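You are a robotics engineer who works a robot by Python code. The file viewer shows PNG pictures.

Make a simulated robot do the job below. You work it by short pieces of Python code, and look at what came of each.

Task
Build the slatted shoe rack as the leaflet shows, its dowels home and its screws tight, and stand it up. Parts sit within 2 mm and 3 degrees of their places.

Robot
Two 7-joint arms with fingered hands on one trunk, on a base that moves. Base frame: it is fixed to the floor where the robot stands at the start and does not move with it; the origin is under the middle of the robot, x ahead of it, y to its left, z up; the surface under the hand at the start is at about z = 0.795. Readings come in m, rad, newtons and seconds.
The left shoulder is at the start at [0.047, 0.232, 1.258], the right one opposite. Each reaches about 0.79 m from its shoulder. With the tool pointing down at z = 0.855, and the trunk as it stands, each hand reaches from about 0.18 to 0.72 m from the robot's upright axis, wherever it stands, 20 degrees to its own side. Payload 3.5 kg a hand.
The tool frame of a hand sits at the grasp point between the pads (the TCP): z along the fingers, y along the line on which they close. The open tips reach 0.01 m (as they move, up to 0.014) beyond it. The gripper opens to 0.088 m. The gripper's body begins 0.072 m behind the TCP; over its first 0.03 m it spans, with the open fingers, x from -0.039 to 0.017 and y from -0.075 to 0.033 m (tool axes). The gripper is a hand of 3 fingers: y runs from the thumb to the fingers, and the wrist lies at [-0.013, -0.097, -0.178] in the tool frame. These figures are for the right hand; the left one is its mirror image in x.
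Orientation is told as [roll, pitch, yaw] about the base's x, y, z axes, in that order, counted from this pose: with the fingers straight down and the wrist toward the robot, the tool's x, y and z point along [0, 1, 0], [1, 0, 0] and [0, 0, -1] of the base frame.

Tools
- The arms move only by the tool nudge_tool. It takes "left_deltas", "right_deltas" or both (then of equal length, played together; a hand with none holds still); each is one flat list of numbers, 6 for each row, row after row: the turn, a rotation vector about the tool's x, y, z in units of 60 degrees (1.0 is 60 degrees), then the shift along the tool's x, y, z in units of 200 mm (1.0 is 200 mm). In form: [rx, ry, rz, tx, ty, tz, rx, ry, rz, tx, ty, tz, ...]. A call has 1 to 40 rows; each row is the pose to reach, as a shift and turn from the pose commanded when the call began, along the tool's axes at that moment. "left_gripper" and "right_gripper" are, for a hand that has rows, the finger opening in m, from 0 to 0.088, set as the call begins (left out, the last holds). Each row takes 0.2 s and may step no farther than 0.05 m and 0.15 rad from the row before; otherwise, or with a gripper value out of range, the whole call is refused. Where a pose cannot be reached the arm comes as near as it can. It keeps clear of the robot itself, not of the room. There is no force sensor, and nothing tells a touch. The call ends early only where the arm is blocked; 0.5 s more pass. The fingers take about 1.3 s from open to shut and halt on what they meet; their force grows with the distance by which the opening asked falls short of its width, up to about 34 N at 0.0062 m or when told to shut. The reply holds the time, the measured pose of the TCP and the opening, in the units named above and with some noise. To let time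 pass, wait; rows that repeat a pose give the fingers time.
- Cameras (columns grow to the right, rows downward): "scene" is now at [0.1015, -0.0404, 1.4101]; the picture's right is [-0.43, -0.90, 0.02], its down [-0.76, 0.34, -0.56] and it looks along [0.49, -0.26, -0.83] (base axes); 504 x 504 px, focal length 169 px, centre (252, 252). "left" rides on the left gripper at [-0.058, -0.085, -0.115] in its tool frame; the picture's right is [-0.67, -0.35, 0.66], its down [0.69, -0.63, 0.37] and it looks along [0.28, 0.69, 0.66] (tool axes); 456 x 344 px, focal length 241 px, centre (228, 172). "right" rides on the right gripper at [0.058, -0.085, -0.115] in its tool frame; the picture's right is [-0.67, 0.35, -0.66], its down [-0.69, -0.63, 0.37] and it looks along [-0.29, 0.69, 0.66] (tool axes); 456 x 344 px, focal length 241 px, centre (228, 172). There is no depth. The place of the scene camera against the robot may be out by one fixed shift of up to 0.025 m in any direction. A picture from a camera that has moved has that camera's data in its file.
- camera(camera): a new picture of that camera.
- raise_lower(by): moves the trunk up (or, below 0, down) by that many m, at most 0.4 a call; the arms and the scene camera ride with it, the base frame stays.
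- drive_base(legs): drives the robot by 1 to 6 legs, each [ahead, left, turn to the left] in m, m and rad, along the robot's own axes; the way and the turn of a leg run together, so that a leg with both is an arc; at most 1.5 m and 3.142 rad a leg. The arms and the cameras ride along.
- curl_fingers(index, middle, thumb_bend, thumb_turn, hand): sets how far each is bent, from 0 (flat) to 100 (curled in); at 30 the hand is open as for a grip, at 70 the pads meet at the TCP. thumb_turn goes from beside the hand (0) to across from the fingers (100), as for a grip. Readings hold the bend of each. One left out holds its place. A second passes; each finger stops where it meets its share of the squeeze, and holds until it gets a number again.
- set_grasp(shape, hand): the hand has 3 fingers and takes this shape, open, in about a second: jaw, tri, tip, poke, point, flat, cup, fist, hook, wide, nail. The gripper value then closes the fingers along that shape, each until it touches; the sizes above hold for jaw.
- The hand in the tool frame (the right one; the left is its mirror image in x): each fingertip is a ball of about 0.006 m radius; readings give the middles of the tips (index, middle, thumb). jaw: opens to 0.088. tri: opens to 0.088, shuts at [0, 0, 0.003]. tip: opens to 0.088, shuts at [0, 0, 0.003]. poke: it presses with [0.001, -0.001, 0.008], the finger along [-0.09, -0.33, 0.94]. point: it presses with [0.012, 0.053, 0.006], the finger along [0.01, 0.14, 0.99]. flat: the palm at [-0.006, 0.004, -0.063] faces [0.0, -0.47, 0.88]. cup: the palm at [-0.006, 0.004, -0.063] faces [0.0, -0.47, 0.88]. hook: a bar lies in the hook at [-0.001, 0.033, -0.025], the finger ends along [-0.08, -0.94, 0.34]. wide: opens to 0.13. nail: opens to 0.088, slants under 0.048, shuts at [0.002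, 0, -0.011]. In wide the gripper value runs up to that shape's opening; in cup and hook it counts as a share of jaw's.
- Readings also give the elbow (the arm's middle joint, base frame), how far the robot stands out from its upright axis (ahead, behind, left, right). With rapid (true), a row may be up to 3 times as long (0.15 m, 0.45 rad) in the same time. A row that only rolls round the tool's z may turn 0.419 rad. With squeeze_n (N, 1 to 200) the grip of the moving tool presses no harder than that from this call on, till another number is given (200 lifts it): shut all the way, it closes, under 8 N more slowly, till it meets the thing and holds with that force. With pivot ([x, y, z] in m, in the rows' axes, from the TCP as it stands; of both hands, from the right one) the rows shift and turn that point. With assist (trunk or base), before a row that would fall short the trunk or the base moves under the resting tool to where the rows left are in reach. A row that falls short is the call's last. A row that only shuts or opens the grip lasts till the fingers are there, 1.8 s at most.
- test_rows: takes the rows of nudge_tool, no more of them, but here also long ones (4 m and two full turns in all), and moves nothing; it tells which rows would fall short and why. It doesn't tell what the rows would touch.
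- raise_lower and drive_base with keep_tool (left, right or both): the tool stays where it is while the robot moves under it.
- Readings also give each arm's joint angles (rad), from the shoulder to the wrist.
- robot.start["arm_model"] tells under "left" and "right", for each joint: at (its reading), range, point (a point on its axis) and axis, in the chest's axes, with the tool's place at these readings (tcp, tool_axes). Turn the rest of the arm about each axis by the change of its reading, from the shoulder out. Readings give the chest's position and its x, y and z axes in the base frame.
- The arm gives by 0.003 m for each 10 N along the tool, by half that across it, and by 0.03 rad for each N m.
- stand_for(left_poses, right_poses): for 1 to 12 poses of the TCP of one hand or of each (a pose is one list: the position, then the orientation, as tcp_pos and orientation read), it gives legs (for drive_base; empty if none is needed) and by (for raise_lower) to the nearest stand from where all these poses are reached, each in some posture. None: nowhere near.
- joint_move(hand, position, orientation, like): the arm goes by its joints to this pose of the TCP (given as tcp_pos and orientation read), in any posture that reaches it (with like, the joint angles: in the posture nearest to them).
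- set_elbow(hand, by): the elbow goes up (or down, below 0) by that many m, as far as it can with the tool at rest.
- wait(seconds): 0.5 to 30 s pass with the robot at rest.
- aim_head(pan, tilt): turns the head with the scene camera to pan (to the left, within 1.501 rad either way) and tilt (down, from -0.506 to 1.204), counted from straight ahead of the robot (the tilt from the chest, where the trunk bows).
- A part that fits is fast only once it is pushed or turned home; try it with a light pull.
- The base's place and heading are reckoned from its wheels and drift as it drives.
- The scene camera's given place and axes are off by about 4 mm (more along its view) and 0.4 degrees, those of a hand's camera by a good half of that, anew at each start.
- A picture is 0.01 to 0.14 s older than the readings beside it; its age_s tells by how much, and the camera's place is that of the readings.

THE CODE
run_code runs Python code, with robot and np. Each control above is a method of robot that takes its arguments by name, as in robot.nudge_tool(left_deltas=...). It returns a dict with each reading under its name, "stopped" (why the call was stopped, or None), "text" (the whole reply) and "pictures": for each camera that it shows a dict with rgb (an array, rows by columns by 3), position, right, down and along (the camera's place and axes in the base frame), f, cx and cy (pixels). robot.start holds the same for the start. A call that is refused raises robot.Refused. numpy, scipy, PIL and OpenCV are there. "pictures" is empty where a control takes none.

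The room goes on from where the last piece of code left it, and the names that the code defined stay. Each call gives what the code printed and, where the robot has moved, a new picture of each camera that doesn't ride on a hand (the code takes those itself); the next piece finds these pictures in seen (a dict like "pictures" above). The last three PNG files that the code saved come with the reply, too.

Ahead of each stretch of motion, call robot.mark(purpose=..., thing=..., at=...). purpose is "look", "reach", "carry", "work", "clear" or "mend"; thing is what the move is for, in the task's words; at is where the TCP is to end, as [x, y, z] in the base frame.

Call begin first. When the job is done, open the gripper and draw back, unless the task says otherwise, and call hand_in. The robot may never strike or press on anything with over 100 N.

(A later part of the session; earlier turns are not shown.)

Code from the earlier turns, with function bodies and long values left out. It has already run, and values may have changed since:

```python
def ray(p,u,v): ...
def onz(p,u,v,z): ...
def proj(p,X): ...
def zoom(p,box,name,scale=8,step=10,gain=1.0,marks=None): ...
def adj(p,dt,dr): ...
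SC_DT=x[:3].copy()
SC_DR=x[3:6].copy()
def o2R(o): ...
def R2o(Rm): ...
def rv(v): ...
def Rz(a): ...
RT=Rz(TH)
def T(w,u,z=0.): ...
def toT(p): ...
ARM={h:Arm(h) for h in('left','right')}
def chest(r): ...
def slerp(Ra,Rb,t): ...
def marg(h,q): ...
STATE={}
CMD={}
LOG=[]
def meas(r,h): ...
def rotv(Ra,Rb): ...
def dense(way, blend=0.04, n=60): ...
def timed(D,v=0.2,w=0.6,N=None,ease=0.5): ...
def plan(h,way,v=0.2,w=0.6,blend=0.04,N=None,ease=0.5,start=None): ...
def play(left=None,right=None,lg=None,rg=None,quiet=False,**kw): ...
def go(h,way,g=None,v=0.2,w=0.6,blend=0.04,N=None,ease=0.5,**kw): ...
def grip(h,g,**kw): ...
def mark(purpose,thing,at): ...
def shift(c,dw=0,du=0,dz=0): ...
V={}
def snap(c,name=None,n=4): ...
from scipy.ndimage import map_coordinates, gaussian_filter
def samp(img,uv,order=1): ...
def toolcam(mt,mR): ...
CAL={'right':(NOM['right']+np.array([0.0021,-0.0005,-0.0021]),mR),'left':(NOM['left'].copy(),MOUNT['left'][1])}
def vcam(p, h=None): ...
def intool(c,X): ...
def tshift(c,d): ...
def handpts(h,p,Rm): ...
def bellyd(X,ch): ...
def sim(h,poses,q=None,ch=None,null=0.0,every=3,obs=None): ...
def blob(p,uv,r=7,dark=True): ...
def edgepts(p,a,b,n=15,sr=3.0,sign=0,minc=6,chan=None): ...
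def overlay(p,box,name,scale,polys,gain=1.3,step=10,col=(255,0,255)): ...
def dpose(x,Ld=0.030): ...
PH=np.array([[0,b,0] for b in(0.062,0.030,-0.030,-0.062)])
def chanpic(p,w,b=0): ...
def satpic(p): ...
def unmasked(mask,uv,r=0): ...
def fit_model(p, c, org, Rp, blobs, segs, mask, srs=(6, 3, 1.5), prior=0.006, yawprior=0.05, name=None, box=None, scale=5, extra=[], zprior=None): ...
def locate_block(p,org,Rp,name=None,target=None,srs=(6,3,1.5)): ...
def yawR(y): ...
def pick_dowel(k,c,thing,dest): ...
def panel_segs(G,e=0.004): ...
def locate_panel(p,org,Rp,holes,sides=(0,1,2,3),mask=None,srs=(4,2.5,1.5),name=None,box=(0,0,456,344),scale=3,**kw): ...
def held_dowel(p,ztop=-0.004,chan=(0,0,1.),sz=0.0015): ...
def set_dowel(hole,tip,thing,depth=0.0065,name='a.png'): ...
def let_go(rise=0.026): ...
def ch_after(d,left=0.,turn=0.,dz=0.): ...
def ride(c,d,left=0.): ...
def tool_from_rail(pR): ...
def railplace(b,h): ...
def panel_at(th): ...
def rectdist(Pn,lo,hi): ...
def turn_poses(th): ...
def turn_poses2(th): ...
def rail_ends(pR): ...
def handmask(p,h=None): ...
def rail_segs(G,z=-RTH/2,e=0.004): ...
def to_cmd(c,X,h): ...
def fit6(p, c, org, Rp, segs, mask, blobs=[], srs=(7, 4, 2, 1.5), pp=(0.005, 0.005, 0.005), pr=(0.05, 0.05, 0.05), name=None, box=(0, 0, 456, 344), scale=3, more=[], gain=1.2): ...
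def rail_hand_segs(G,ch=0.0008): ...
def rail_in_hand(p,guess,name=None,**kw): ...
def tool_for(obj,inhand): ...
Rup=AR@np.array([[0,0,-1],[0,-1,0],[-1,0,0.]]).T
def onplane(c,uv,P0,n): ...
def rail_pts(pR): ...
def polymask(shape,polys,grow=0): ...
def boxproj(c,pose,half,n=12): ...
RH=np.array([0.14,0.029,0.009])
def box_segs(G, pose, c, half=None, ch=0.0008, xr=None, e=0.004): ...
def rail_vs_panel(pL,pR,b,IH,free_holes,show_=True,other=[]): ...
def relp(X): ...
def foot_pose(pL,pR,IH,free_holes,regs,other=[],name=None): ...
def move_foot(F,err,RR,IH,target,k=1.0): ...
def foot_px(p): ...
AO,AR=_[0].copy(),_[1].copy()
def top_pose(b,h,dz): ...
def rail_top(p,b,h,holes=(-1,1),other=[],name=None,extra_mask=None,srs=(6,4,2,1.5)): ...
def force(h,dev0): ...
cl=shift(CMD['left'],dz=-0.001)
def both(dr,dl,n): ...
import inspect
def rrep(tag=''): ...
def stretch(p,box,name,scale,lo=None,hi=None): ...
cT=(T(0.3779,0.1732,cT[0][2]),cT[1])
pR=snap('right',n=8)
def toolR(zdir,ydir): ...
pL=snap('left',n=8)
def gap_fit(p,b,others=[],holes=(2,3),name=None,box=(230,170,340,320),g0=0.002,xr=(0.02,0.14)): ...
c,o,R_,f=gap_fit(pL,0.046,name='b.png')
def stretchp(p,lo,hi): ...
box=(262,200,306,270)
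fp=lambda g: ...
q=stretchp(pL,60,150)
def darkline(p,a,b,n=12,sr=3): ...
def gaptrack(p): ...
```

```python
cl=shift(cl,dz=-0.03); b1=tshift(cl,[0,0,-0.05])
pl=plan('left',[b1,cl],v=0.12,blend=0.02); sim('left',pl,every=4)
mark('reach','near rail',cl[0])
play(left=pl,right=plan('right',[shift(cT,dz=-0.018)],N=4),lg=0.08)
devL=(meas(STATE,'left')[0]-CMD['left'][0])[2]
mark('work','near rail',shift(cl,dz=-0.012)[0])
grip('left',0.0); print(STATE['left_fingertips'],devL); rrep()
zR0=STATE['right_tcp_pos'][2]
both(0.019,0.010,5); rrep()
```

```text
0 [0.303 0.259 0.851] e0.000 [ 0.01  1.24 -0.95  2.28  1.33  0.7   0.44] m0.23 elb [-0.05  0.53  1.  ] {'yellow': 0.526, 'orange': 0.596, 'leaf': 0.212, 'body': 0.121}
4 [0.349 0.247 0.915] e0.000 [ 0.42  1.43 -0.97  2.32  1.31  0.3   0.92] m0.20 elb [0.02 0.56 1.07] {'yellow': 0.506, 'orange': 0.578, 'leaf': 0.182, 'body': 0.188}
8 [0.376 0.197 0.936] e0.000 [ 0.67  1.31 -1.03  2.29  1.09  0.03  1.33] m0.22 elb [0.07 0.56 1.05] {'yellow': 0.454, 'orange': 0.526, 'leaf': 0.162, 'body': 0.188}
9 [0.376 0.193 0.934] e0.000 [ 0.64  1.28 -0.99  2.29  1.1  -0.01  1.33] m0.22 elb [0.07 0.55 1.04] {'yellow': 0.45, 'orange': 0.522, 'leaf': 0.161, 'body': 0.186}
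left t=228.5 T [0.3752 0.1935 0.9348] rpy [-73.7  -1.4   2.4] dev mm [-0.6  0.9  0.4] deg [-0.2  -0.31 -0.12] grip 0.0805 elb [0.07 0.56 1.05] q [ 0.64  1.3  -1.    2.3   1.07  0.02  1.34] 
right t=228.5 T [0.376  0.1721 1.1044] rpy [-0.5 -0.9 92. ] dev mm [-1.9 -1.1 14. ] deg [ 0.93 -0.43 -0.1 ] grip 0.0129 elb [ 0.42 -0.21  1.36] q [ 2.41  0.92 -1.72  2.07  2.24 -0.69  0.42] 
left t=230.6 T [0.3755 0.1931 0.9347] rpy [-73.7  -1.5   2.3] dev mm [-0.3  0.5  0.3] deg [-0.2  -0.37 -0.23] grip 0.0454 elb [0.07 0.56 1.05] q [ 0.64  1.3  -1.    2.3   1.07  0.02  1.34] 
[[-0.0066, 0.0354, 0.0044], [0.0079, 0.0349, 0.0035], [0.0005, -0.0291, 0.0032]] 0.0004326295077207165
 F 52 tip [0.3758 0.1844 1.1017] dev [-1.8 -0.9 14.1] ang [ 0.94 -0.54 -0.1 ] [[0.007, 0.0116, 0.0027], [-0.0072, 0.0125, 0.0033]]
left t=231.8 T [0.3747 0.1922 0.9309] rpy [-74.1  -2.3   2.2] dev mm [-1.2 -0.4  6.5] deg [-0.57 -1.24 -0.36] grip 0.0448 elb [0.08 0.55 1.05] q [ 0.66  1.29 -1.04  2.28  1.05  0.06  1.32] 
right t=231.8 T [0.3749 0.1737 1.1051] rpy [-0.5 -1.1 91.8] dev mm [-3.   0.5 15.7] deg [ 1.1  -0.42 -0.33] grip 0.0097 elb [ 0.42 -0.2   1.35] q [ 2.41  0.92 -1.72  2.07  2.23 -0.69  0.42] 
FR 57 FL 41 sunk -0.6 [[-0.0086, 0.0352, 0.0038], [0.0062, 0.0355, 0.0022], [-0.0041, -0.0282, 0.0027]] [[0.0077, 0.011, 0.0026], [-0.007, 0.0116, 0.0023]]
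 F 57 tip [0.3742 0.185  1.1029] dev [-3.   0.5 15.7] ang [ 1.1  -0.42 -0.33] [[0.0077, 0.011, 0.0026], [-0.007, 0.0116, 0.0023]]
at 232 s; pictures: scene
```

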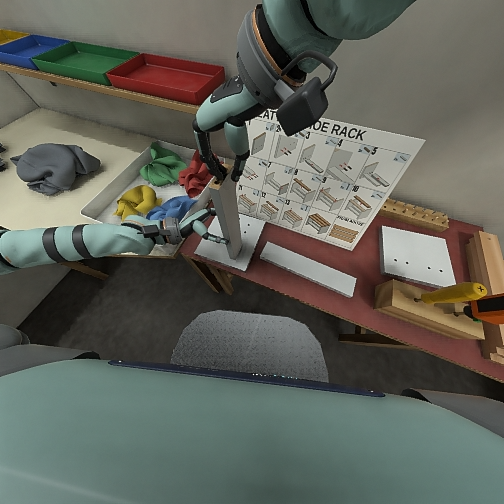

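```python
for s in LOG:
    if 'right_tcp_pos' not in s: continue
    p,Rm=meas(s,'right'); t=np.array(s['right_fingertips']); tip=toT(p+Rm@t[0])
    if tip[2]<0.875 and tip[1]>0.05 and s['clock']<150: print('%.1f'%s['clock'],toT(p).round(4),np.degrees(R2o(RT.T@Rm)).round(1),'idx',tip.round(4),(t[0]*1e3).round(1),s['right_grip_width'],s['right_shape'],s['stopped'])
```

```text
57.1 [0.3865 0.2977 0.8509] [ 0.1 -0.1 60.1] idx [0.3832 0.3052 0.8479] [6.6 4.8 3. ] 0.0017 tri None
58.4 [0.3857 0.2959 0.8397] [ 0.1 -0.1 60.1] idx [0.3824 0.3034 0.8367] [6.6 4.8 3. ] 0.0017 tri None
59.9 [0.387  0.2955 0.8316] [-0.1 -0.1 60.1] idx [0.3837 0.3029 0.8286] [6.6 4.8 3. ] 0.0018 tri None
60.7 [0.3872 0.296  0.8276] [-0.1 -0.1 60.2] idx [0.3838 0.3035 0.8246] [6.6 4.8 3. ] 0.0019 tri None
61.7 [0.3861 0.2969 0.8264] [-0.1 -0.1 60.1] idx [0.3855 0.3106 0.8237] [ 7.3 11.5  2.7] 0.0105 tri None
63.0 [0.3869 0.2959 0.8523] [-0.1 -0.1 60.1] idx [0.3863 0.3096 0.8496] [ 7.3 11.5  2.7] 0.0106 tri None
64.3 [0.3889 0.2893 0.851 ] [-0.1 -0.1 60.1] idx [0.3834 0.2939 0.849 ] [7.  1.2 2. ] 0.0 tri None
67.5 [0.39   0.2898 0.8468] [ 0.1 -0.5 60.2] idx [0.3845 0.2943 0.8448] [7.  1.2 2. ] 0.0 tri None
70.2 [0.39   0.2911 0.8431] [ 0.2 -0.6 60.2] idx [0.3845 0.2951 0.8403] [6.8 0.7 2.8] 0.0 tri None
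74.0 [0.3908 0.2912 0.8313] [-0.1 -0.1 60.3] idx [0.3867 0.2962 0.8281] [6.1 2.3 3.2] 0.0 tri None
76.8 [0.3918 0.2894 0.8274] [-0.1 -0.1 60. ] idx [0.3856 0.2886 0.8273] [ 5.  -3.8  0.1] 0.0 tri None
80.6 [0.3904 0.3059 0.8628] [ 0.  -0.1 60. ] idx [0.3842 0.3051 0.8627] [ 5.  -3.8  0.1] 0.0 tri None
82.4 [0.3903 0.3058 0.8626] [ 0.  -0.1 60. ] idx [0.3896 0.3088 0.8595] [2.1 2.3 3.1] 0.0 poke None
84.4 [0.3911 0.3058 0.8404] [ 0.1 -0.7 60.1] idx [0.3891 0.3074 0.8376] [2.5 0.4 2.8] 0.0 poke None
85.6 [0.39   0.3031 0.8646] [ 0.1 -0.1 60.1] idx [0.3892 0.3047 0.8612] [1.5 1.  3.4] 0.0 poke None
87.9 [0.3921 0.3078 0.8357] [ 0.1 -0.7 60.1] idx [0.3901 0.3088 0.8337] [ 2.3 -0.2  2. ] 0.0 poke None
89.4 [0.3901 0.3056 0.8601] [ 0.  -0.1 60.1] idx [0.3877 0.3049 0.858 ] [ 1.7 -1.8  2.1] 0.0 poke None
91.9 [0.3932 0.3104 0.834 ] [ 0.1 -0.6 60.1] idx [0.389  0.3083 0.8338] [ 2.6 -4.   0.2] 0.0 poke None
93.4 [0.3928 0.3077 0.8591] [-0.1 -0.2 60.1] idx [0.3912 0.309  0.856 ] [2.  0.3 3.1] 0.0 poke None
111.4 [0.3876 0.2744 0.8498] [ 0.1  0.1 60. ] idx [0.3848 0.2851 0.8469] [7.8 7.8 2.9] 0.0026 tri None
113.2 [0.3872 0.2725 0.8338] [ 0.1  0.1 60. ] idx [0.3844 0.2832 0.8309] [7.8 7.8 2.9] 0.0026 tri None
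115.9 [0.387  0.2607 0.8553] [ 0.1  0.  59.7] idx [0.3877 0.2748 0.8517] [ 6.5 12.5  3.6] 0.0152 tri None
118.0 [0.3898 0.2651 0.8395] [ 0.3 -1.5 59.8] idx [0.3887 0.2764 0.8379] [6.7 9.2 1.9] 0.014 tri None
119.5 [0.3892 0.2634 0.864 ] [-0.2  0.  59.9] idx [0.3882 0.2783 0.8601] [ 8.4 12.4  3.9] 0.0138 tri None
120.4 [0.389  0.2631 0.8639] [-0.2  0.  59.9] idx [0.3879 0.2781 0.86  ] [ 8.4 12.4  3.9] 0.0138 tri None
123.4 [0.3196 0.1831 0.8603] [-0.3 -0.1 72. ] idx [0.3155 0.1974 0.8564] [ 8.4 12.4  3.9] 0.0138 tri None
125.0 [0.3197 0.183  0.8603] [-0.3 -0.1 72. ] idx [0.3232 0.1937 0.8553] [ 0.  11.3  5. ] 0.0 poke None
125.5 [0.3197 0.183  0.8602] [-0.3 -0.1 72. ] idx [0.3232 0.1937 0.8552] [ 0.  11.3  5. ] 0.0 poke None
127.4 [0.3232 0.1716 0.8106] [-0.3 -0.1 72. ] idx [0.3267 0.1823 0.8056] [ 0.  11.3  5. ] 0.0 poke None
128.7 [0.3233 0.1716 0.8106] [-0.3 -0.1 72. ] idx [0.3268 0.1824 0.8056] [ 0.  11.3  5. ] 0.0 poke None
135.2 [0.4818 0.1311 0.8108] [-0.2  0.2 81.8] idx [0.4814 0.137  0.8064] [1.3 5.8 4.4] 0.0 poke None
at 232 s; pictures: none, as the robot has not moved
```

```python
pR0=pR; pR1=snap('right',n=10)
def joint_fit(p,b=0.046,holes=(2,3),lm=None,name=None,others=[]):
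    c=vcam(p); G=chanpic(p,(0.33,0.33,0.34)); Sa=satpic(p); r1=railplace(b,0.003); hm=handmask(p)
    if lm is not None: hm=hm|polymask(hm.shape,[np.array(lm)],2)
    m=hm|polymask(hm.shape,[boxproj(c,r_,RH) for r_ in [r1]+others],6)
    _,o,R_=locate_panel(p,AO,AR,list(holes),mask=m,srs=(7,4,2,1.5))
    top=o+R_@[0,b,0.283]; uv=blob(chanpic(p,(1,0,0)),proj(c,top+R_@[0,0.016,0]),9)[0]; uv=blob(chanpic(p,(1,0,0)),uv,7)[0]
    print('hole px',uv.round(2),'cam rel',(R_.T@(c['position']-o)*1e3).round(1),'top in tool via hole (at tip height)',intool(c,onz(c,*uv,top[2])).round(4))
    return c,o,R_
for p_ in(pR0,pR1): joint_fit(p_,lm=[[95,200],[130,120],[200,120],[200,180],[115,245]]); print(toT(p_['tcp'][0]).round(4),p_['tips'][:2].mean(0).round(4))
zoom(pR1,(20,150,240,344),'a.png',4,20,1.2); zoom(pR0,(20,150,240,344),'b.png',4,20,1.2)
print([ (s['clock'],s['chest position'],s['chest axes'][0]) for s in LOG[-12:]])
```

```text
fit [0.4238 0.1888 0.8138] yaw 92.20 sd mm [0.22 0.14 0.61] blobs [[0.0, 0.1], [0.1, 0.1]] edges [(23, 0.1), (24, 0.1), (24, 0.1)]
hole px [202.19 192.58] cam rel [-103.   109.3  405.5] top in tool via hole (at tip height) [0.0155 0.0134 0.0078]
[0.3766 0.1715 1.1044] [0.0006 0.0121 0.0032]
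 fit [0.4231 0.1896 0.8152] yaw 92.16 sd mm [0.22 0.14 0.6 ] blobs [[-0.0, 0.1], [0.0, 0.1]] edges [(20, 0.1), (24, 0.1), (24, 0.0)]
hole px [204.   197.15] cam rel [-101.3  110.6  404.7] top in tool via hole (at tip height) [0.0129 0.011  0.007 ]
[0.3749 0.1737 1.1051] [0.0004 0.0113 0.0024]
[(213.2, [0.0658, -0.0006, 1.1318], [0.9875, -0.0001, -0.1574]), (214.3, [0.0661, -0.0005, 1.1317], [0.9875, 0.0, -0.1577]), (217.2, [0.0678, 0.0004, 1.1316], [0.9872, -0.0001, -0.1592]), (219.8, [0.0693, 0.0017, 1.1311], [0.9871, -0.0002, -0.16]), (221.9, [0.0682, 0.001, 1.1324], [0.9874, -0.0002, -0.158]), (222.7, [0.0655, 0.0017, 1.1323], [0.9878, -0.0002, -0.1559]), (223.8, [0.0675, 0.0012, 1.1314], [0.9874, -0.0002, -0.1581]), (224.9, [0.0654, 0.0006, 1.1312], [0.9877, -0.0001, -0.1561]), (226.0, [0.0673, 0.0015, 1.1322], [0.9874, -0.0002, -0.1584]), (228.5, [0.0672, 0.0014, 1.1322], [0.9874, -0.0002, -0.1582]), (230.6, [0.0669, 0.0015, 1.1322], [0.9874, -0.0002, -0.158]), (231.8, [0.0661, 0.0012, 1.1325], [0.9877, -0.0002, -0.1565])]
at 232 s; pictures: a.png, b.png
```

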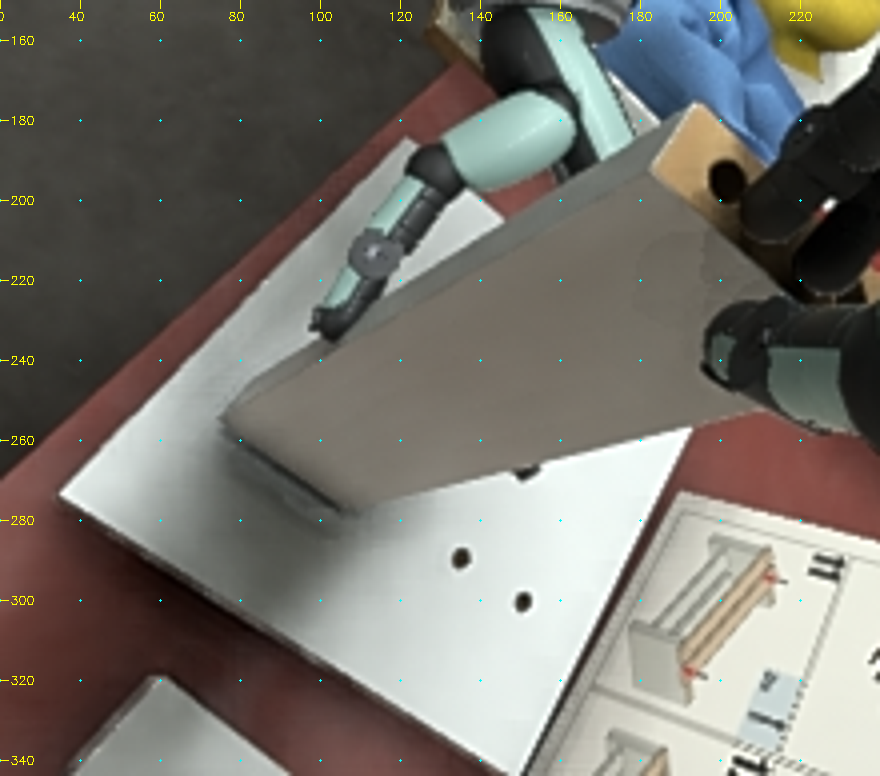

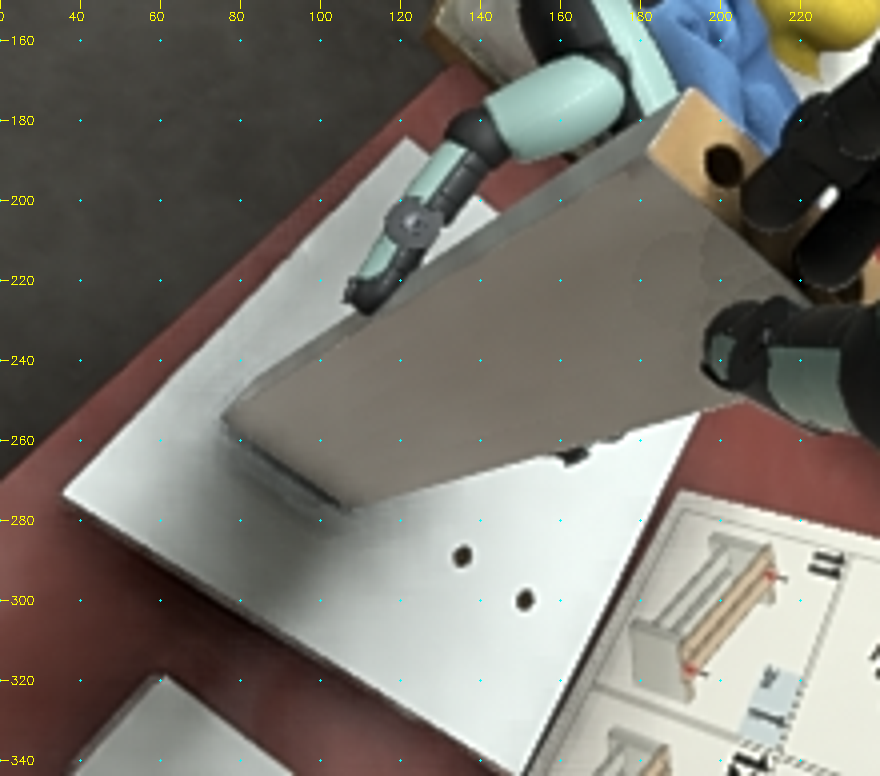

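```python
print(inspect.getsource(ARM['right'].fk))
def jac(h,q,ch):
    p,Rm,P_,Ax=ARM[h].fk(np.array(q),ch); return np.array([np.r_[np.cross(a,p-o),a] for o,a in zip(P_,Ax)]).T,p,Rm
for h,s in(('right',robot.start),('right',STATE),('left',STATE)):
    J,p,Rm=jac(h,s[h+'_joint angles'],chest(s)); print(h,toT(p).round(3),np.degrees(R2o(RT.T@Rm)).round(0))
    print(' lever per joint for a force along tool x,y,z:\n',(Rm.T@J[:3]).round(3),'\n vertical',J[2].round(3),'\n axes (table)\n',(RT.T@J[3:]).round(2))
```

```text
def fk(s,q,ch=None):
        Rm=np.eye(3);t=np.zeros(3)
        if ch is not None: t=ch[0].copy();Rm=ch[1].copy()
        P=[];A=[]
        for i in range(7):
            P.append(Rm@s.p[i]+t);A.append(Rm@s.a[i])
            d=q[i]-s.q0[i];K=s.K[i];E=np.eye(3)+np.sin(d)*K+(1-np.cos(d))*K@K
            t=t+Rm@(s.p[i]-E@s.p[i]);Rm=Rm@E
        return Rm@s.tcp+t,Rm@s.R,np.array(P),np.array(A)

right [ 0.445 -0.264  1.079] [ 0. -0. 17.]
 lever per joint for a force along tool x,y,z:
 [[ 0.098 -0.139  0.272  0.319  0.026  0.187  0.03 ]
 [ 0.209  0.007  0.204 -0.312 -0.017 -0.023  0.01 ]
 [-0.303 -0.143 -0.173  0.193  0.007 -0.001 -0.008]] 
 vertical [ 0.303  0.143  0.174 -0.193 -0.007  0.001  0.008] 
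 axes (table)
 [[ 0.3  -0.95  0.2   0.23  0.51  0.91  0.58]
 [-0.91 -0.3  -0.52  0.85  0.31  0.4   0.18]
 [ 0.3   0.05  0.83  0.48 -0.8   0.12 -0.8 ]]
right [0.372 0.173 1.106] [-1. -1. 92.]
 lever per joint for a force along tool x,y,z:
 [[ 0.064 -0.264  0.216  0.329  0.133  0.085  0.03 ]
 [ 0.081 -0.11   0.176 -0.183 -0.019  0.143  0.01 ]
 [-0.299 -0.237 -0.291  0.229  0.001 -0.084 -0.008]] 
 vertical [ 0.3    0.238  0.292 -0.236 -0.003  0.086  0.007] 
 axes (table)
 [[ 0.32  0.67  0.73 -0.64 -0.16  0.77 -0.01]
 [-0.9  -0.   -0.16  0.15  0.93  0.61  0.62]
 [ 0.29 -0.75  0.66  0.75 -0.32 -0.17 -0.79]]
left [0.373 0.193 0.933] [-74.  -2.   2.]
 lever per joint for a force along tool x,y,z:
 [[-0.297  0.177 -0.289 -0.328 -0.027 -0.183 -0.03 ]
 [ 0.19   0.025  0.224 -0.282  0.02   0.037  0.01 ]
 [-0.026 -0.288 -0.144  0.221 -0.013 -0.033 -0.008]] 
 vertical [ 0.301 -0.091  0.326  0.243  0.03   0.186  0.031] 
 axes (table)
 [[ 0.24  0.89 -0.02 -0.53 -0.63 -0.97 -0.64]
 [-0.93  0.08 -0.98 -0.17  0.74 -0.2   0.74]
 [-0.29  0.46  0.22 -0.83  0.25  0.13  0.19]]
at 232 s; pictures: none, as the robot has not moved
```

```python
def Cmat(h,s,cw=1.0):
    J,p,Rm=jac(h,s[h+'_joint angles'],chest(s)); Jt=np.vstack([RT.T@J[:3],RT.T@J[3:]]); return Jt@np.diag([1,1,1,1,cw,cw,cw])@Jt.T
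for cw in(0.3,1,2,4):
    for h,d in(('right',np.r_[np.array([-1.7,-1.8,16.5])*1e-3,np.radians([1.4,-0.05,-0.17])]),('left',np.r_[np.array([-0.9,-0.9,6.2])*1e-3,np.radians([-0.37,-0.87,-0.13])])):
        C=Cmat(h,STATE,cw); W=np.array([1/0.7e-3]*3+[1/np.radians(0.12)]*3)
        A=C[:,:3]; x,*_=np.linalg.lstsq(A*W[:,None],d*W,rcond=None); r=(A@x-d)*W
        A2=np.c_[A,[0,0,1,0,0,0]]; x2,*_=np.linalg.lstsq(A2*W[:,None],d*W,rcond=None); r2=(A2@x2-d)*W
        print(cw,h,'cF',x.round(4),'res',r.round(1),'| with axial give',x2.round(4),r2.round(1),'Czz %.3f'%C[2,2])
for t in(84.4,87.9,91.9,118.0):
    s=[s for s in LOG if abs(s['clock']-t)<0.05][0]; C=Cmat('right',s); print(t,'Czz %.3f'%C[2,2],'deg per 10mm',np.degrees(C[3:,2]/C[2,2]*0.01).round(2),(C[:2,2]/C[2,2]*10).round(1),'seen',np.degrees(rotv(RT@Rz(np.radians(60))@o2R([0,0,0]),meas(s,'right')[1])@(RT.T@meas(s,'right')[1]).T).round(2))
print(robot.start['text'][:3000])
```

```text
0.3 right cF [-0.0256 -0.1182  0.0895] res [ 2.1  0.5 -4.   0.6 -8.3  1.8] | with axial give [-0.017  -0.0795  0.0595  0.0075] [ 2.3  1.1 -0.  -3.6 -5.3  1.7] Czz 0.289
0.3 left cF [-0.032   0.0267  0.039 ] res [ 0.9 -0.7  0.2  2.   0.8 -1.6] | with axial give [-0.0352  0.0295  0.0418 -0.0005] [ 0.9 -0.7 -0.   2.   0.5 -1.7] Czz 0.275
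1 right cF [-0.0275 -0.1032  0.0881] res [ 0.7  1.4 -3.2  0.3 -7.7  2.3] | with axial give [-0.0182 -0.0647  0.0585  0.0066] [ 1.2  2.3  0.  -3.2 -5.1  2.1] Czz 0.294
1 left cF [-0.0405  0.0353  0.0423] res [ 0.7  0.2  0.9  0.4  1.4 -0.8] | with axial give [-0.0572  0.0506  0.0558 -0.0022] [ 0.3  0.5  0.   0.1  0.2 -1. ] Czz 0.301
2 right cF [-0.0301 -0.0984  0.0907] res [-1.   1.7 -1.9  0.  -6.   2. ] | with axial give [-0.0219 -0.0672  0.0661  0.005 ] [-0.2  2.7 -0.  -2.3 -4.2  1.9] Czz 0.302
2 left cF [-0.0317  0.0286  0.0341] res [ 1.3  0.4  0.4 -1.7  2.4  0.2] | with axial give [-0.0384  0.035   0.0394 -0.001 ] [ 1.2  0.6  0.  -2.1  2.   0.2] Czz 0.337
4 right cF [-0.0285 -0.0954  0.0947] res [-1.8  1.4 -0.3 -0.7 -2.6 -0.4] | with axial give [-0.0264 -0.0875  0.0879  0.0012] [-1.6  1.8 -0.  -1.1 -2.3 -0.3] Czz 0.317
4 left cF [-0.0025  0.0028  0.014 ] res [ 2.6 -0.4 -1.4 -3.1  3.6  0.6] | with axial give [ 0.0037 -0.0037  0.0083  0.0021] [ 2.5 -0.6 -0.  -1.8  4.2  0.4] Czz 0.411
84.4 Czz 0.274 deg per 10mm [ 1.04 -0.48  0.11] [1.8 5.3] seen [ 0.62 -0.29  0.09]
87.9 Czz 0.275 deg per 10mm [ 1.03 -0.48  0.12] [1.7 5.3] seen [ 0.65 -0.24  0.14]
91.9 Czz 0.276 deg per 10mm [ 1.02 -0.48  0.12] [1.8 5.3] seen [ 0.57 -0.26  0.14]
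118.0 Czz 0.270 deg per 10mm [ 1.1  -0.56  0.15] [1.9 5.5] seen [ 1.43 -0.5  -0.2 ]
clock: 0.0
left_tcp_pos: [0.4656, -0.0479, 1.1267]
left_orientation: [0.001, 0.003, 0.002]
left_grip_width: 0.0879
left_shape: jaw
left_bend: [30.0, 30.0, 30.0, 97.0]
left_fingertips: [[-0.0051, 0.0492, 0.0024], [0.0093, 0.0496, 0.0028], [0.0, -0.0494, 0.0011]]
left_joint angles: [1.934, 0.557, -1.504, 1.765, 1.738, -1.656, 2.185]
left_elbow: [0.3325, 0.2486, 1.3576]
right_tcp_pos: [0.3508, -0.3844, 1.077]
right_orientation: [0.002, 0.002, -0.001]
right_grip_width: 0.0875
right_shape: jaw
right_bend: [30.0, 30.0, 30.0, 97.0]
right_fingertips: [[0.0046, 0.0492, 0.0019], [-0.0085, 0.0495, 0.0035], [-0.0005, -0.0506, 0.0007]]
right_joint angles: [0.012, 2.548, -0.461, 2.377, 0.798, -0.175, 1.712]
right_elbow: [0.0679, -0.4189, 1.4731]
trunk travel left (down, up): [-0.31, 0.145]
robot x, y, heading: [-0.0016, -0.0002, 0.009]
stands out: [0.529, 0.23, 0.313, 0.492]
chest position: [-0.0102, -0.0014, 1.2348]
chest axes: [[0.9982, 0.0001, -0.0593], [0.0, 1.0, 0.0013], [0.0593, -0.0013, 0.9982]]
head pan, tilt: [-0.443, 0.927]
at 232 s; pictures: none, as the robot has not moved
```

```python
tcL=toolcam(*CAL['left']); 
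def look_pose(h,C,X,uv,roll):
    tc=toolcam(*CAL[h]); d=ray(tc,*uv); d=d[1] if isinstance(d,tuple) else d; d=d/np.linalg.norm(d); n=(X-C)/np.linalg.norm(X-C)
    def fr(a,up): b=np.cross(up,a); b/=np.linalg.norm(b); return np.c_[a,b,np.cross(a,b)]
    Rm=rv(n*np.radians(roll))@fr(n,np.array([0,0,1.]))@fr(d,np.array([-1. if h=='left' else 1.,0,0])).T
    return (C-Rm@tc['position'],Rm)
ch=chest(STATE); q0=np.array(STATE['left_joint angles']); X=T(0.36,0.192,0.815); out=[]
for C in[(0.20,0.22,0.828),(0.20,0.26,0.828),(0.22,0.29,0.828),(0.23,0.24,0.826),(0.18,0.25,0.828),(0.22,0.33,0.828)]:
  for uv in[(330,250),(300,300),(230,300),(380,280),(330,200),(180,310)]:
    for roll in(-60,-45,-30,-15,0,15,30):
        P_=look_pose('left',T(*C),X,uv,roll); q=q0
        for pp_ in timed(dense([cl,P_]),N=6): q,e=ARM['left'].ik(*pp_,ch,q,null=0)
        hp=[(toT(a),r_) for a,r_ in handpts('left',*P_)]
        cl_=min(max(0.316-a[0],a[2]-(0.814 if a[1]<0.33 else 0.87))-r_ for a,r_ in hp); bd=min(bellyd(a,ch)-r_ for a,r_ in handpts('left',*P_))
        rl=min(np.hypot(max(abs(a[0]-0.379)-0.029,0),max(abs(a[1]-0.19)-0.009,0))-r_ for a,r_ in hp)
        if e<1e-3 and marg('left',q)>0.1 and cl_>0.02 and bd>0.05 and rl>0.02: out.append((np.linalg.norm(rotv(cl[1],P_[1])),C,uv,roll,toT(P_[0]).round(3),round(cl_,3),round(bd,3),round(rl,3),q.round(2)))
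for o_ in sorted(out,key=lambda a:a[0])[:14]: print(o_)
```

```text
at 232 s; pictures: none, as the robot has not moved
```

```python
out=[]
for C in[(0.20,0.22,0.83),(0.20,0.26,0.83),(0.22,0.29,0.83),(0.18,0.27,0.835),(0.22,0.33,0.835),(0.25,0.36,0.835),(0.19,0.32,0.835)]:
  for uv in[(330,250),(300,300),(230,310),(380,280),(330,200),(180,315),(120,320)]:
    for roll in(-60,-45,-30,-15,0,15,30,45,60):
        P_=look_pose('left',T(*C),X,uv,roll); q=q0
        hp=[(toT(a),r_) for a,r_ in handpts('left',*P_)]
        cl_=min(max(0.316-a[0],a[2]-(0.814 if a[1]<0.33 else 0.87))-r_ for a,r_ in hp); bd=min(bellyd(a,ch)-r_ for a,r_ in handpts('left',*P_))
        rl=min(np.hypot(max(abs(a[0]-0.379)-0.029,0),max(abs(a[1]-0.19)-0.009,0))-r_ for a,r_ in hp)
        if cl_<0.008 or rl<0.01: continue
        for pp_ in timed(dense([cl,P_]),N=8): q,e=ARM['left'].ik(*pp_,ch,q,null=0)
        if e<2e-3: out.append((round(np.linalg.norm(rotv(cl[1],P_[1])),2),C,uv,roll,toT(P_[0]).round(3).tolist(),round(cl_,3),round(bd,3),round(rl,3),round(marg('left',q),2),q.round(2).tolist()))
print(len(out))
for o_ in sorted(out,key=lambda a:a[0])[:20]: print(o_)
```

```text
27
(np.float64(0.93), (0.19, 0.32, 0.835), (230, 310), 45, [0.309, 0.236, 0.874], np.float64(0.014), np.float64(0.136), np.float64(0.04), np.float64(0.73), [0.3, 1.02, -1.04, 1.78, 0.08, 1.34, 0.69])
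(np.float64(0.94), (0.18, 0.27, 0.835), (300, 300), 30, [0.33, 0.259, 0.848], np.float64(0.009), np.float64(0.082), np.float64(0.048), np.float64(0.63), [-0.15, 0.71, -0.64, 1.88, 0.33, 0.95, 0.69])
(np.float64(0.97), (0.18, 0.27, 0.835), (230, 310), 45, [0.316, 0.216, 0.873], np.float64(0.014), np.float64(0.085), np.float64(0.023), np.float64(0.63), [0.08, 0.88, -0.85, 1.88, 0.15, 1.11, 0.59])
(np.float64(0.99), (0.18, 0.27, 0.835), (180, 315), 45, [0.301, 0.191, 0.878], np.float64(0.021), np.float64(0.087), np.float64(0.034), np.float64(0.64), [0.23, 0.93, -1.0, 1.87, 0.07, 1.19, 0.6])
(np.float64(1.0), (0.19, 0.32, 0.835), (180, 315), 45, [0.289, 0.215, 0.879], np.float64(0.019), np.float64(0.137), np.float64(0.048), np.float64(0.74), [0.43, 1.03, -1.16, 1.77, -0.05, 1.43, 0.69])
(np.float64(1.01), (0.2, 0.26, 0.83), (180, 315), 45, [0.321, 0.182, 0.876], np.float64(0.008), np.float64(0.09), np.float64(0.014), np.float64(0.69), [0.27, 0.87, -1.0, 1.82, 0.08, 1.18, 0.6])
(np.float64(1.01), (0.18, 0.27, 0.835), (120, 320), 30, [0.287, 0.178, 0.89], np.float64(0.019), np.float64(0.088), np.float64(0.034), np.float64(0.69), [0.31, 0.9, -1.1, 1.82, 0.0, 1.36, 0.69])
(np.float64(1.02), (0.2, 0.26, 0.83), (120, 320), 30, [0.307, 0.169, 0.887], np.float64(0.01), np.float64(0.091), np.float64(0.013), np.float64(0.75), [0.36, 0.84, -1.1, 1.77, 0.01, 1.35, 0.69])
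(np.float64(1.02), (0.19, 0.32, 0.835), (120, 320), 15, [0.284, 0.221, 0.899], np.float64(0.009), np.float64(0.137), np.float64(0.055), np.float64(0.8), [0.4, 0.92, -1.17, 1.71, -0.03, 1.65, 0.88])
(np.float64(1.04), (0.19, 0.32, 0.835), (120, 320), 30, [0.272, 0.206, 0.891], np.float64(0.02), np.float64(0.129), np.float64(0.051), np.float64(0.78), [0.48, 0.98, -1.24, 1.74, -0.12, 1.59, 0.78])
(np.float64(1.05), (0.18, 0.27, 0.835), (380, 280), 45, [0.33, 0.286, 0.842], np.float64(0.013), np.float64(0.081), np.float64(0.074), np.float64(0.54), [-0.3, 0.61, -0.42, 1.97, 0.24, 0.72, 0.58])
(np.float64(1.05), (0.18, 0.27, 0.835), (120, 320), 45, [0.279, 0.164, 0.877], np.float64(0.027), np.float64(0.089), np.float64(0.037), np.float64(0.63), [0.4, 0.98, -1.17, 1.88, -0.03, 1.22, 0.62])
(np.float64(1.06), (0.2, 0.26, 0.83), (120, 320), 45, [0.299, 0.155, 0.874], np.float64(0.009), np.float64(0.092), np.float64(0.018), np.float64(0.69), [0.44, 0.92, -1.17, 1.83, -0.02, 1.21, 0.62])
(np.float64(1.06), (0.18, 0.27, 0.835), (330, 250), 60, [0.33, 0.256, 0.847], np.float64(0.014), np.float64(0.082), np.float64(0.046), np.float64(0.49), [-0.2, 0.8, -0.52, 2.03, 0.19, 0.67, 0.48])
(np.float64(1.06), (0.19, 0.32, 0.835), (230, 310), 60, [0.301, 0.225, 0.873], np.float64(0.019), np.float64(0.136), np.float64(0.041), np.float64(0.68), [0.36, 1.08, -1.07, 1.83, -0.01, 1.28, 0.57])
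(np.float64(1.07), (0.18, 0.27, 0.835), (230, 310), 60, [0.31, 0.203, 0.872], np.float64(0.019), np.float64(0.086), np.float64(0.025), np.float64(0.57), [0.13, 0.96, -0.88, 1.94, 0.09, 1.02, 0.48])
(np.float64(1.08), (0.18, 0.27, 0.835), (180, 315), 60, [0.295, 0.179, 0.87], np.float64(0.027), np.float64(0.088), np.float64(0.033), np.float64(0.57), [0.3, 1.02, -1.05, 1.94, 0.03, 1.06, 0.51])
(np.float64(1.1), (0.18, 0.27, 0.835), (300, 300), 60, [0.324, 0.239, 0.869], np.float64(0.014), np.float64(0.083), np.float64(0.033), np.float64(0.55), [-0.08, 0.85, -0.64, 1.97, 0.15, 0.91, 0.45])
(np.float64(1.11), (0.19, 0.32, 0.835), (120, 320), 45, [0.261, 0.194, 0.878], np.float64(0.015), np.float64(0.121), np.float64(0.053), np.float64(0.73), [0.57, 1.04, -1.31, 1.79, -0.19, 1.49, 0.68])
(np.float64(1.12), (0.19, 0.32, 0.835), (180, 315), 60, [0.28, 0.204, 0.871], np.float64(0.019), np.float64(0.137), np.float64(0.049), np.float64(0.68), [0.5, 1.1, -1.22, 1.83, -0.12, 1.33, 0.59])
at 232 s; pictures: none, as the robot has not moved
```

```python
pS=adj(snap('scene'),SC_DT,SC_DR)
print([toT(onz(pS,u,v,0.795)).round(3).tolist() for u,v in[(20,238),(90,250),(165,256),(182,256),(250,282)]],[toT(onz(pS,u,v,0.865)).round(3).tolist() for u,v in[(82,213),(168,243)]])
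LV2=look_pose('left',T(0.178,0.30,0.835),T(0.365,0.192,0.815),(235,308),45)
print(toT(LV2[0]).round(3),[(toT(a).round(3).tolist(),r_) for a,r_ in handpts('left',*LV2)])
b1=tshift(cl,[0,0,-0.05]); mid=(T(0.315,0.245,0.925),slerp(cl[1],LV2[1],0.45)); pl2=plan('left',[mid,LV2],v=0.14,start=b1); sim('left',[cl,b1]+pl2,every=2)
for P_ in pl2: print(round(min(max(0.316-toT(a)[0],a[2]-(0.814 if toT(a)[1]<0.33 else 0.87))-r_ for a,r_ in handpts('left',*P_)),3),end=' ')
```

```text
[[0.15, 0.906, 0.795], [0.205, 0.646, 0.795], [0.28, 0.403, 0.795], [0.301, 0.353, 0.795], [0.304, 0.118, 0.795]] [[0.292, 0.686, 0.865], [0.303, 0.37, 0.865]]
[0.308 0.233 0.873] [([0.308, 0.233, 0.873], 0.015), ([0.31, 0.278, 0.894], 0.022), ([0.271, 0.265, 0.843], 0.022), ([0.281, 0.319, 0.862], 0.035), ([0.245, 0.323, 0.823], 0.035), ([0.17, 0.306, 0.833], 0.025), ([0.197, 0.375, 0.779], 0.048)]
0 [0.376 0.193 0.934] e0.000 [ 0.65  1.28 -1.    2.29  1.08  0.    1.34] m0.23 elb [0.07 0.55 1.05] {'yellow': 0.45, 'orange': 0.522, 'leaf': 0.161, 'body': 0.187}
2 [0.371 0.241 0.947] e0.000 [ 0.98  1.51 -1.4   2.26  0.89  0.35  1.45] m0.25 elb [0.07 0.57 1.13] {'yellow': 0.498, 'orange': 0.57, 'leaf': 0.173, 'body': 0.214}
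4 [0.347 0.242 0.938] e0.000 [ 0.73  1.5  -1.27  2.28  0.92  0.51  1.11] m0.23 elb [0.05 0.57 1.1 ] {'yellow': 0.502, 'orange': 0.573, 'leaf': 0.193, 'body': 0.193}
6 [0.322 0.243 0.923] e0.000 [ 0.53  1.43 -1.23  2.24  0.78  0.78  0.81] m0.28 elb [0.03 0.56 1.07] {'yellow': 0.506, 'orange': 0.577, 'leaf': 0.215, 'body': 0.173}
8 [0.312 0.24  0.903] e0.000 [ 0.41  1.29 -1.21  2.1   0.58  1.02  0.62] m0.41 elb [0.02 0.55 1.02] {'yellow': 0.505, 'orange': 0.575, 'leaf': 0.22, 'body': 0.146}
10 [0.309 0.235 0.881] e0.000 [ 0.35  1.12 -1.18  1.93  0.36  1.24  0.48] m0.59 elb [0.02 0.53 0.98] {'yellow': 0.5, 'orange': 0.571, 'leaf': 0.217, 'body': 0.118}
12 [0.308 0.233 0.873] e0.000 [ 0.33  1.06 -1.17  1.85  0.27  1.34  0.43] m0.66 elb [0.02 0.52 0.96] {'yellow': 0.499, 'orange': 0.569, 'leaf': 0.217, 'body': 0.111}
0.063 0.051 0.037 0.027 0.026 0.014 0.037 0.034 0.023 0.016 0.013
at 232 s; pictures: none, as the robot has not moved
```

```python
mark('look','near rail joint',LV2[0])
play(left=plan('left',[cl],N=2)+[cl]*2+plan('left',[b1],v=0.1,start=cl,ease=0.3),lg=0.08,quiet=True)
play(left=pl2,lg=0.02)
pL=snap('left',n=10); zoom(pL,(0,0,456,344),'a.png',2,50,1.2); zoom(pL,(190,265,290,344),'b.png',10,10,1.5); rrep()
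```

```text
left t=236.5 T [0.3079 0.2329 0.8713] rpy [-96.  -50.8  25.9] dev mm [ 0.   0.  -1.4] deg [-0.34 -0.31 -0.14] grip 0.0211 elb [0.02 0.51 0.96] q [ 0.29  1.04 -1.11  1.84  0.23  1.33  0.47] 
 F 56 tip [0.3749 0.1849 1.1021] dev [-2.7  0.8 15.4] ang [ 1.04 -0.37 -0.27] [[0.0073, 0.0107, 0.0029], [-0.0074, 0.0109, 0.0029]]
at 236 s; pictures: scene, a.png, b.png
```

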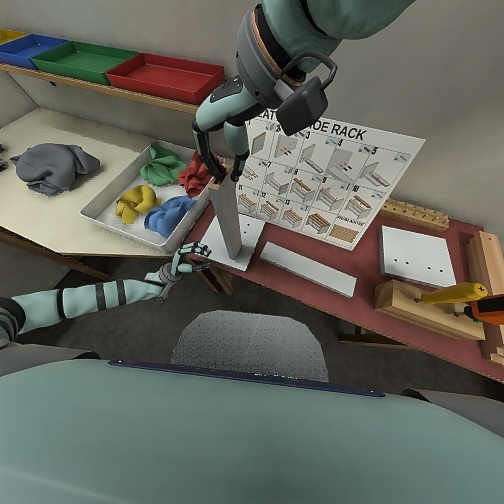

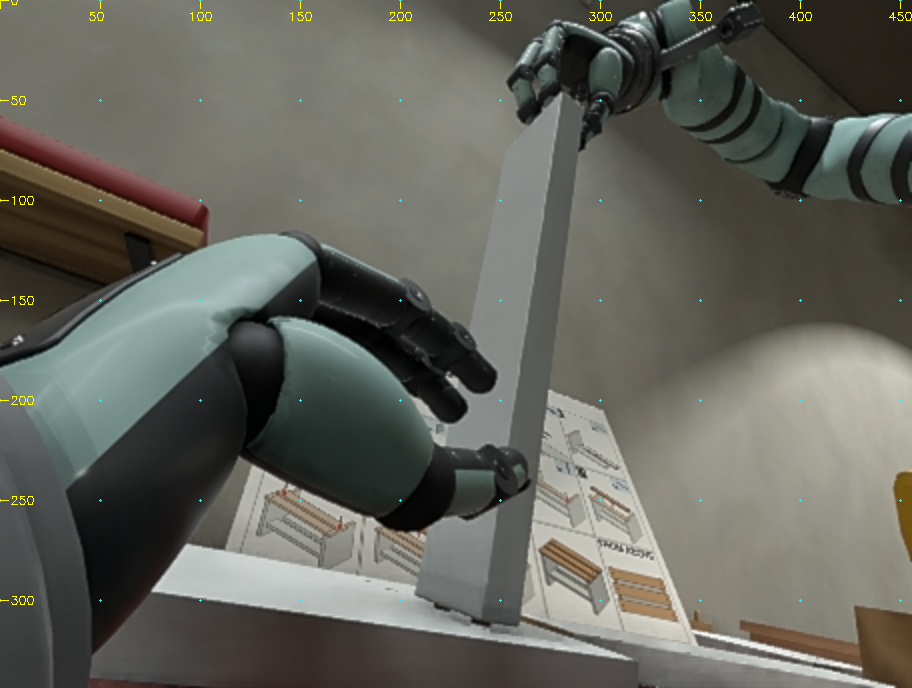

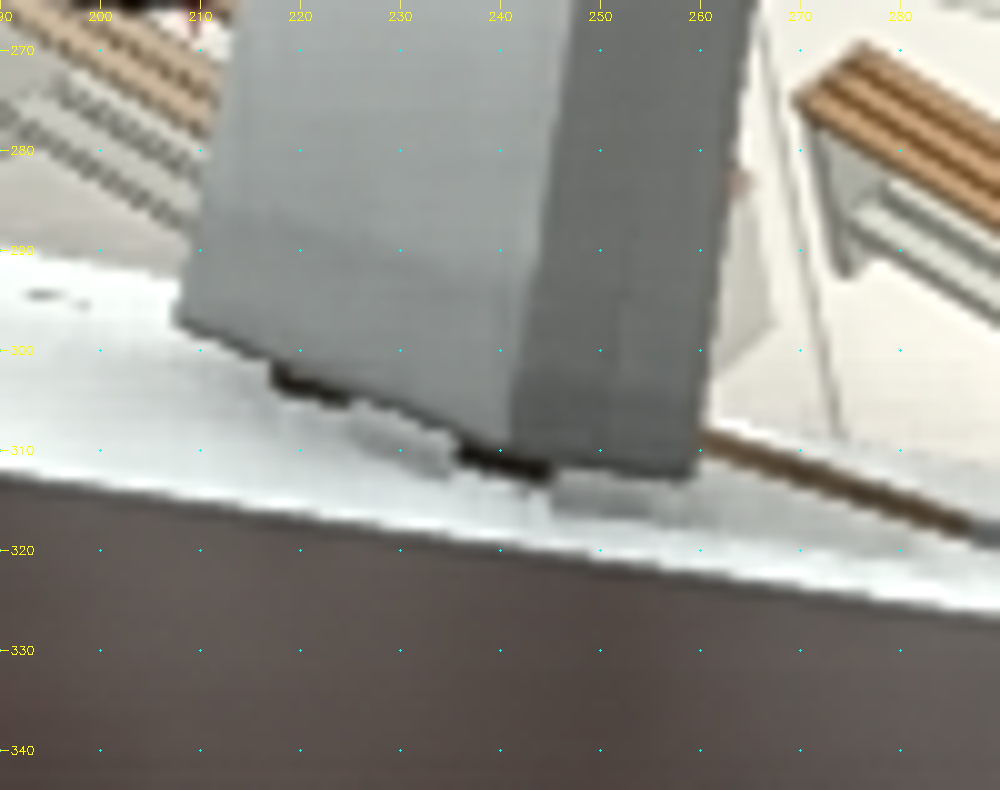

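```python
def gauge(p,cs=((221,303.5),(240,311)),name=None):
    g=p['rgb'].mean(2); out=[]
    for u,v in cs:
        a=g[int(v)-6:int(v)+7,int(u)-9:int(u)+10]; w=np.clip((72-a)/(72-20),0,1); cs_=np.sort(w.sum(0))[::-1]
        ys,xs=np.mgrid[int(v)-6:int(v)+7,int(u)-9:int(u)+10]; out.append((round(float(cs_[:6].mean()),2),round(float((w*xs).sum()/(w.sum()+1e-9)),1),round(float((w*ys).sum()/(w.sum()+1e-9)),1)))
    if name: zoom(p,(195,285,275,330),name,10,10,1.5)
    return out
print(pL['rgb'].mean(2)[298:318,[219,221,223,238,240,242,250]].round().astype(int).T)
print(gauge(pL),gauge(snap('left',n=6)))
mark('work','near rail',shift(cT,dz=-0.019)[0])
for i,dw in enumerate((0.008,-0.006)):
    go('right',[shift(cT,dw=dw,dz=-0.019)],N=3,quiet=True); rrep('%+.0f'%(dw*1e3)); p_=snap('left','rock%d'%i,n=6); print(gauge(p_,name='ab'[i]+'.png'))
V['rock_']=pL
```

```text
[[ 90  89  84  67  55  19  48 125 120 120 123 127 132 139 143 147 157 167
   97  52]
 [ 92  90  89  78  66  28  38 105 115 111 115 120 128 136 142 145 152 156
  122  59]
 [ 94  92  89  82  78  56  26  56 116 113 112 120 123 132 140 147 150 157
  154  70]
 [ 97  94  94  94  92  93  92  90  87  86  75  50  19  22  77 133 139 144
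  147 153]
 [ 91  90  89  88  88  87  84  82  81  80  81  59  32  13  54 133 129 139
  143 148]
 [ 77  74  72  73  66  63  61  60  60  59  60  54  45  18  28  80  98 127
  132 137]
 [ 68  68  65  67  66  64  61  58  60  60  58  57  54  47  93 102  91  85
   87 132]]
[(1.79, 220.6, 303.1), (3.32, 241.9, 309.4)] [(1.62, 220.6, 303.1), (2.97, 241.8, 309.6)]
+8 F 54 tip [0.3775 0.1844 1.1006] dev [-7.4 -0.8 14.8] ang [ 0.98 -0.19  0.13] [[0.0084, 0.0117, 0.004], [-0.0073, 0.0122, 0.0037]]
[(1.64, 220.2, 303.6), (2.87, 240.8, 309.8)]
-6 F 52 tip [0.3736 0.1842 1.1008] dev [ 1.2 -0.4 14.2] ang [ 1.05 -0.59 -0.16] [[0.0066, 0.0107, 0.0029], [-0.0084, 0.0118, 0.0032]]
[(1.28, 221.5, 302.5), (2.33, 242.5, 309.3)]
at 239 s; pictures: scene, a.png, b.png
```

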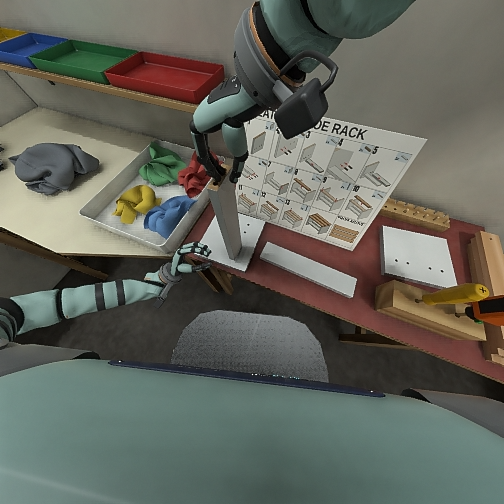

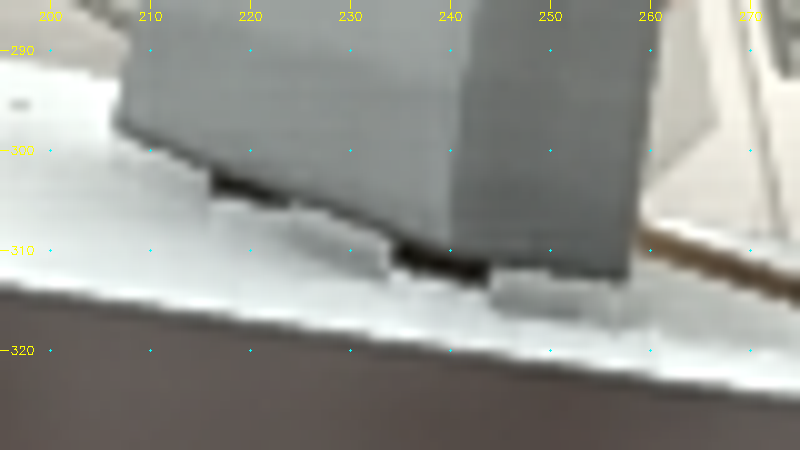

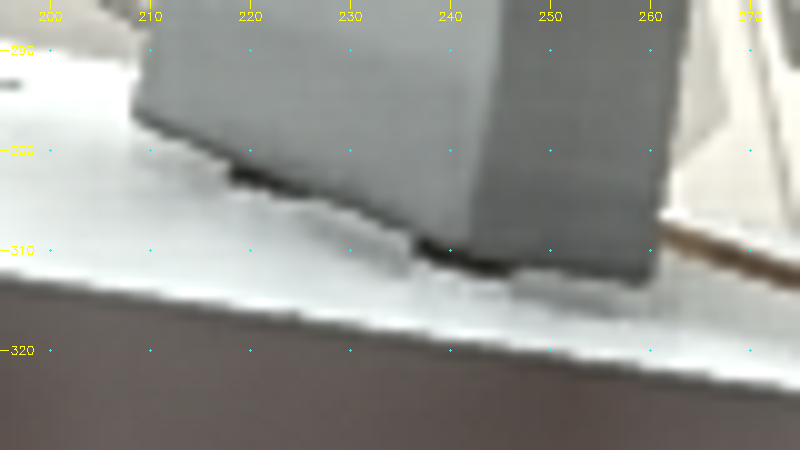

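```python
seq=[]
for dw in(0.008,-0.007,0.008,-0.007,0.008,-0.006):
    seq+=plan('right',[shift(cT,dw=dw,dz=-0.0195)],N=2,start=seq[-1] if seq else None,ease=0); seq.append(seq[-1])
play(right=seq,quiet=True); rrep(); p_=snap('left','rock2',n=6); print(gauge(p_,name='a.png'))
```

```text
F 53 tip [0.3702 0.1845 1.1002] dev [-1.4  0.2 14.3] ang [ 1.06 -0.71 -0.16] [[0.0066, 0.0107, 0.0029], [-0.0067, 0.0114, 0.0035]]
[(0.26, 221.1, 303.0), (2.41, 244.3, 309.5)]
at 243 s; pictures: scene, a.png
```

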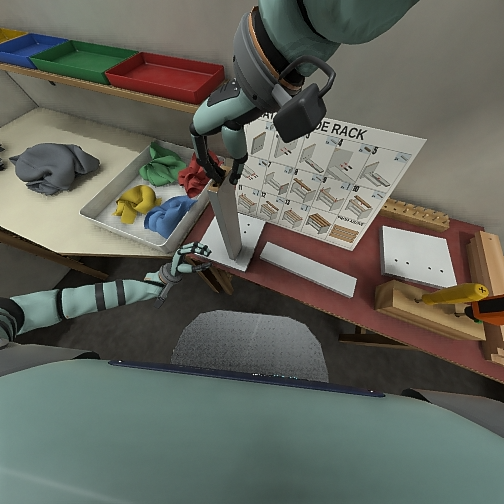

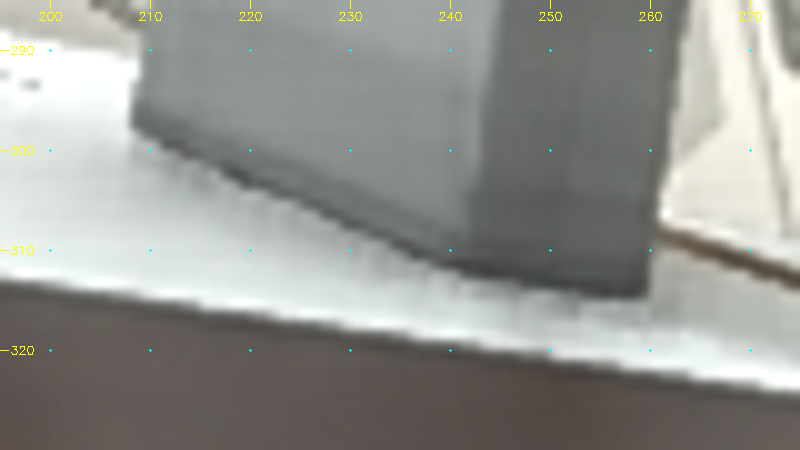

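```python
def foot_gauge(p):
    f=lambda a,b,sr=3:(lambda e:np.polyval(np.polyfit(e[:,0],e[:,1],1),(a[0]+b[0])/2))(edgepts(p,a,b,14,sr))
    e1=edgepts(p,(246,313.5),(258,314.5),12,3,sign=1); e2=edgepts(p,(235,319),(265,322.5),14,3,sign=-1); e3=edgepts(p,(211,299.5),(238,311.5),14,3,sign=1)
    l=lambda e,x:np.polyval(np.polyfit(e[:,0],e[:,1],1),x)
    return np.round([l(e2,252)-l(e1,252),l(e2,225)-l(e3,225)],2)
def rock(n,c0,amp=(0.008,-0.007),dz=-0.0195,last=None,h='right'):
    seq=[]; ds=list(amp)*n
    if last is not None: ds[-1]=last
    for dw in ds: seq+=plan(h,[shift(c0,dw=dw,dz=dz)],N=2,start=seq[-1] if seq else None,ease=0); seq.append(seq[-1])
    return seq
print([foot_gauge(V[k]) for k in('rock_','rock0','rock1','rock2')])
play(right=rock(4,cT,last=-0.006),quiet=True); rrep(); p_=snap('left','rock3',n=6); print(foot_gauge(p_)); gauge(p_,name='a.png')
```

```text
[array([ 8.12, 11.64]), array([ 8.8 , 11.31]), array([ 7.92, 11.71]), array([ 6.54, 11.19])]
 F 49 tip [0.3699 0.1842 1.0994] dev [-2.3  0.1 13.1] ang [ 1.05 -0.48 -0.27] [[0.0066, 0.0107, 0.0029], [-0.0078, 0.0109, 0.0028]]
[ 5.44 10.19]
at 248 s; pictures: scene, a.png
```

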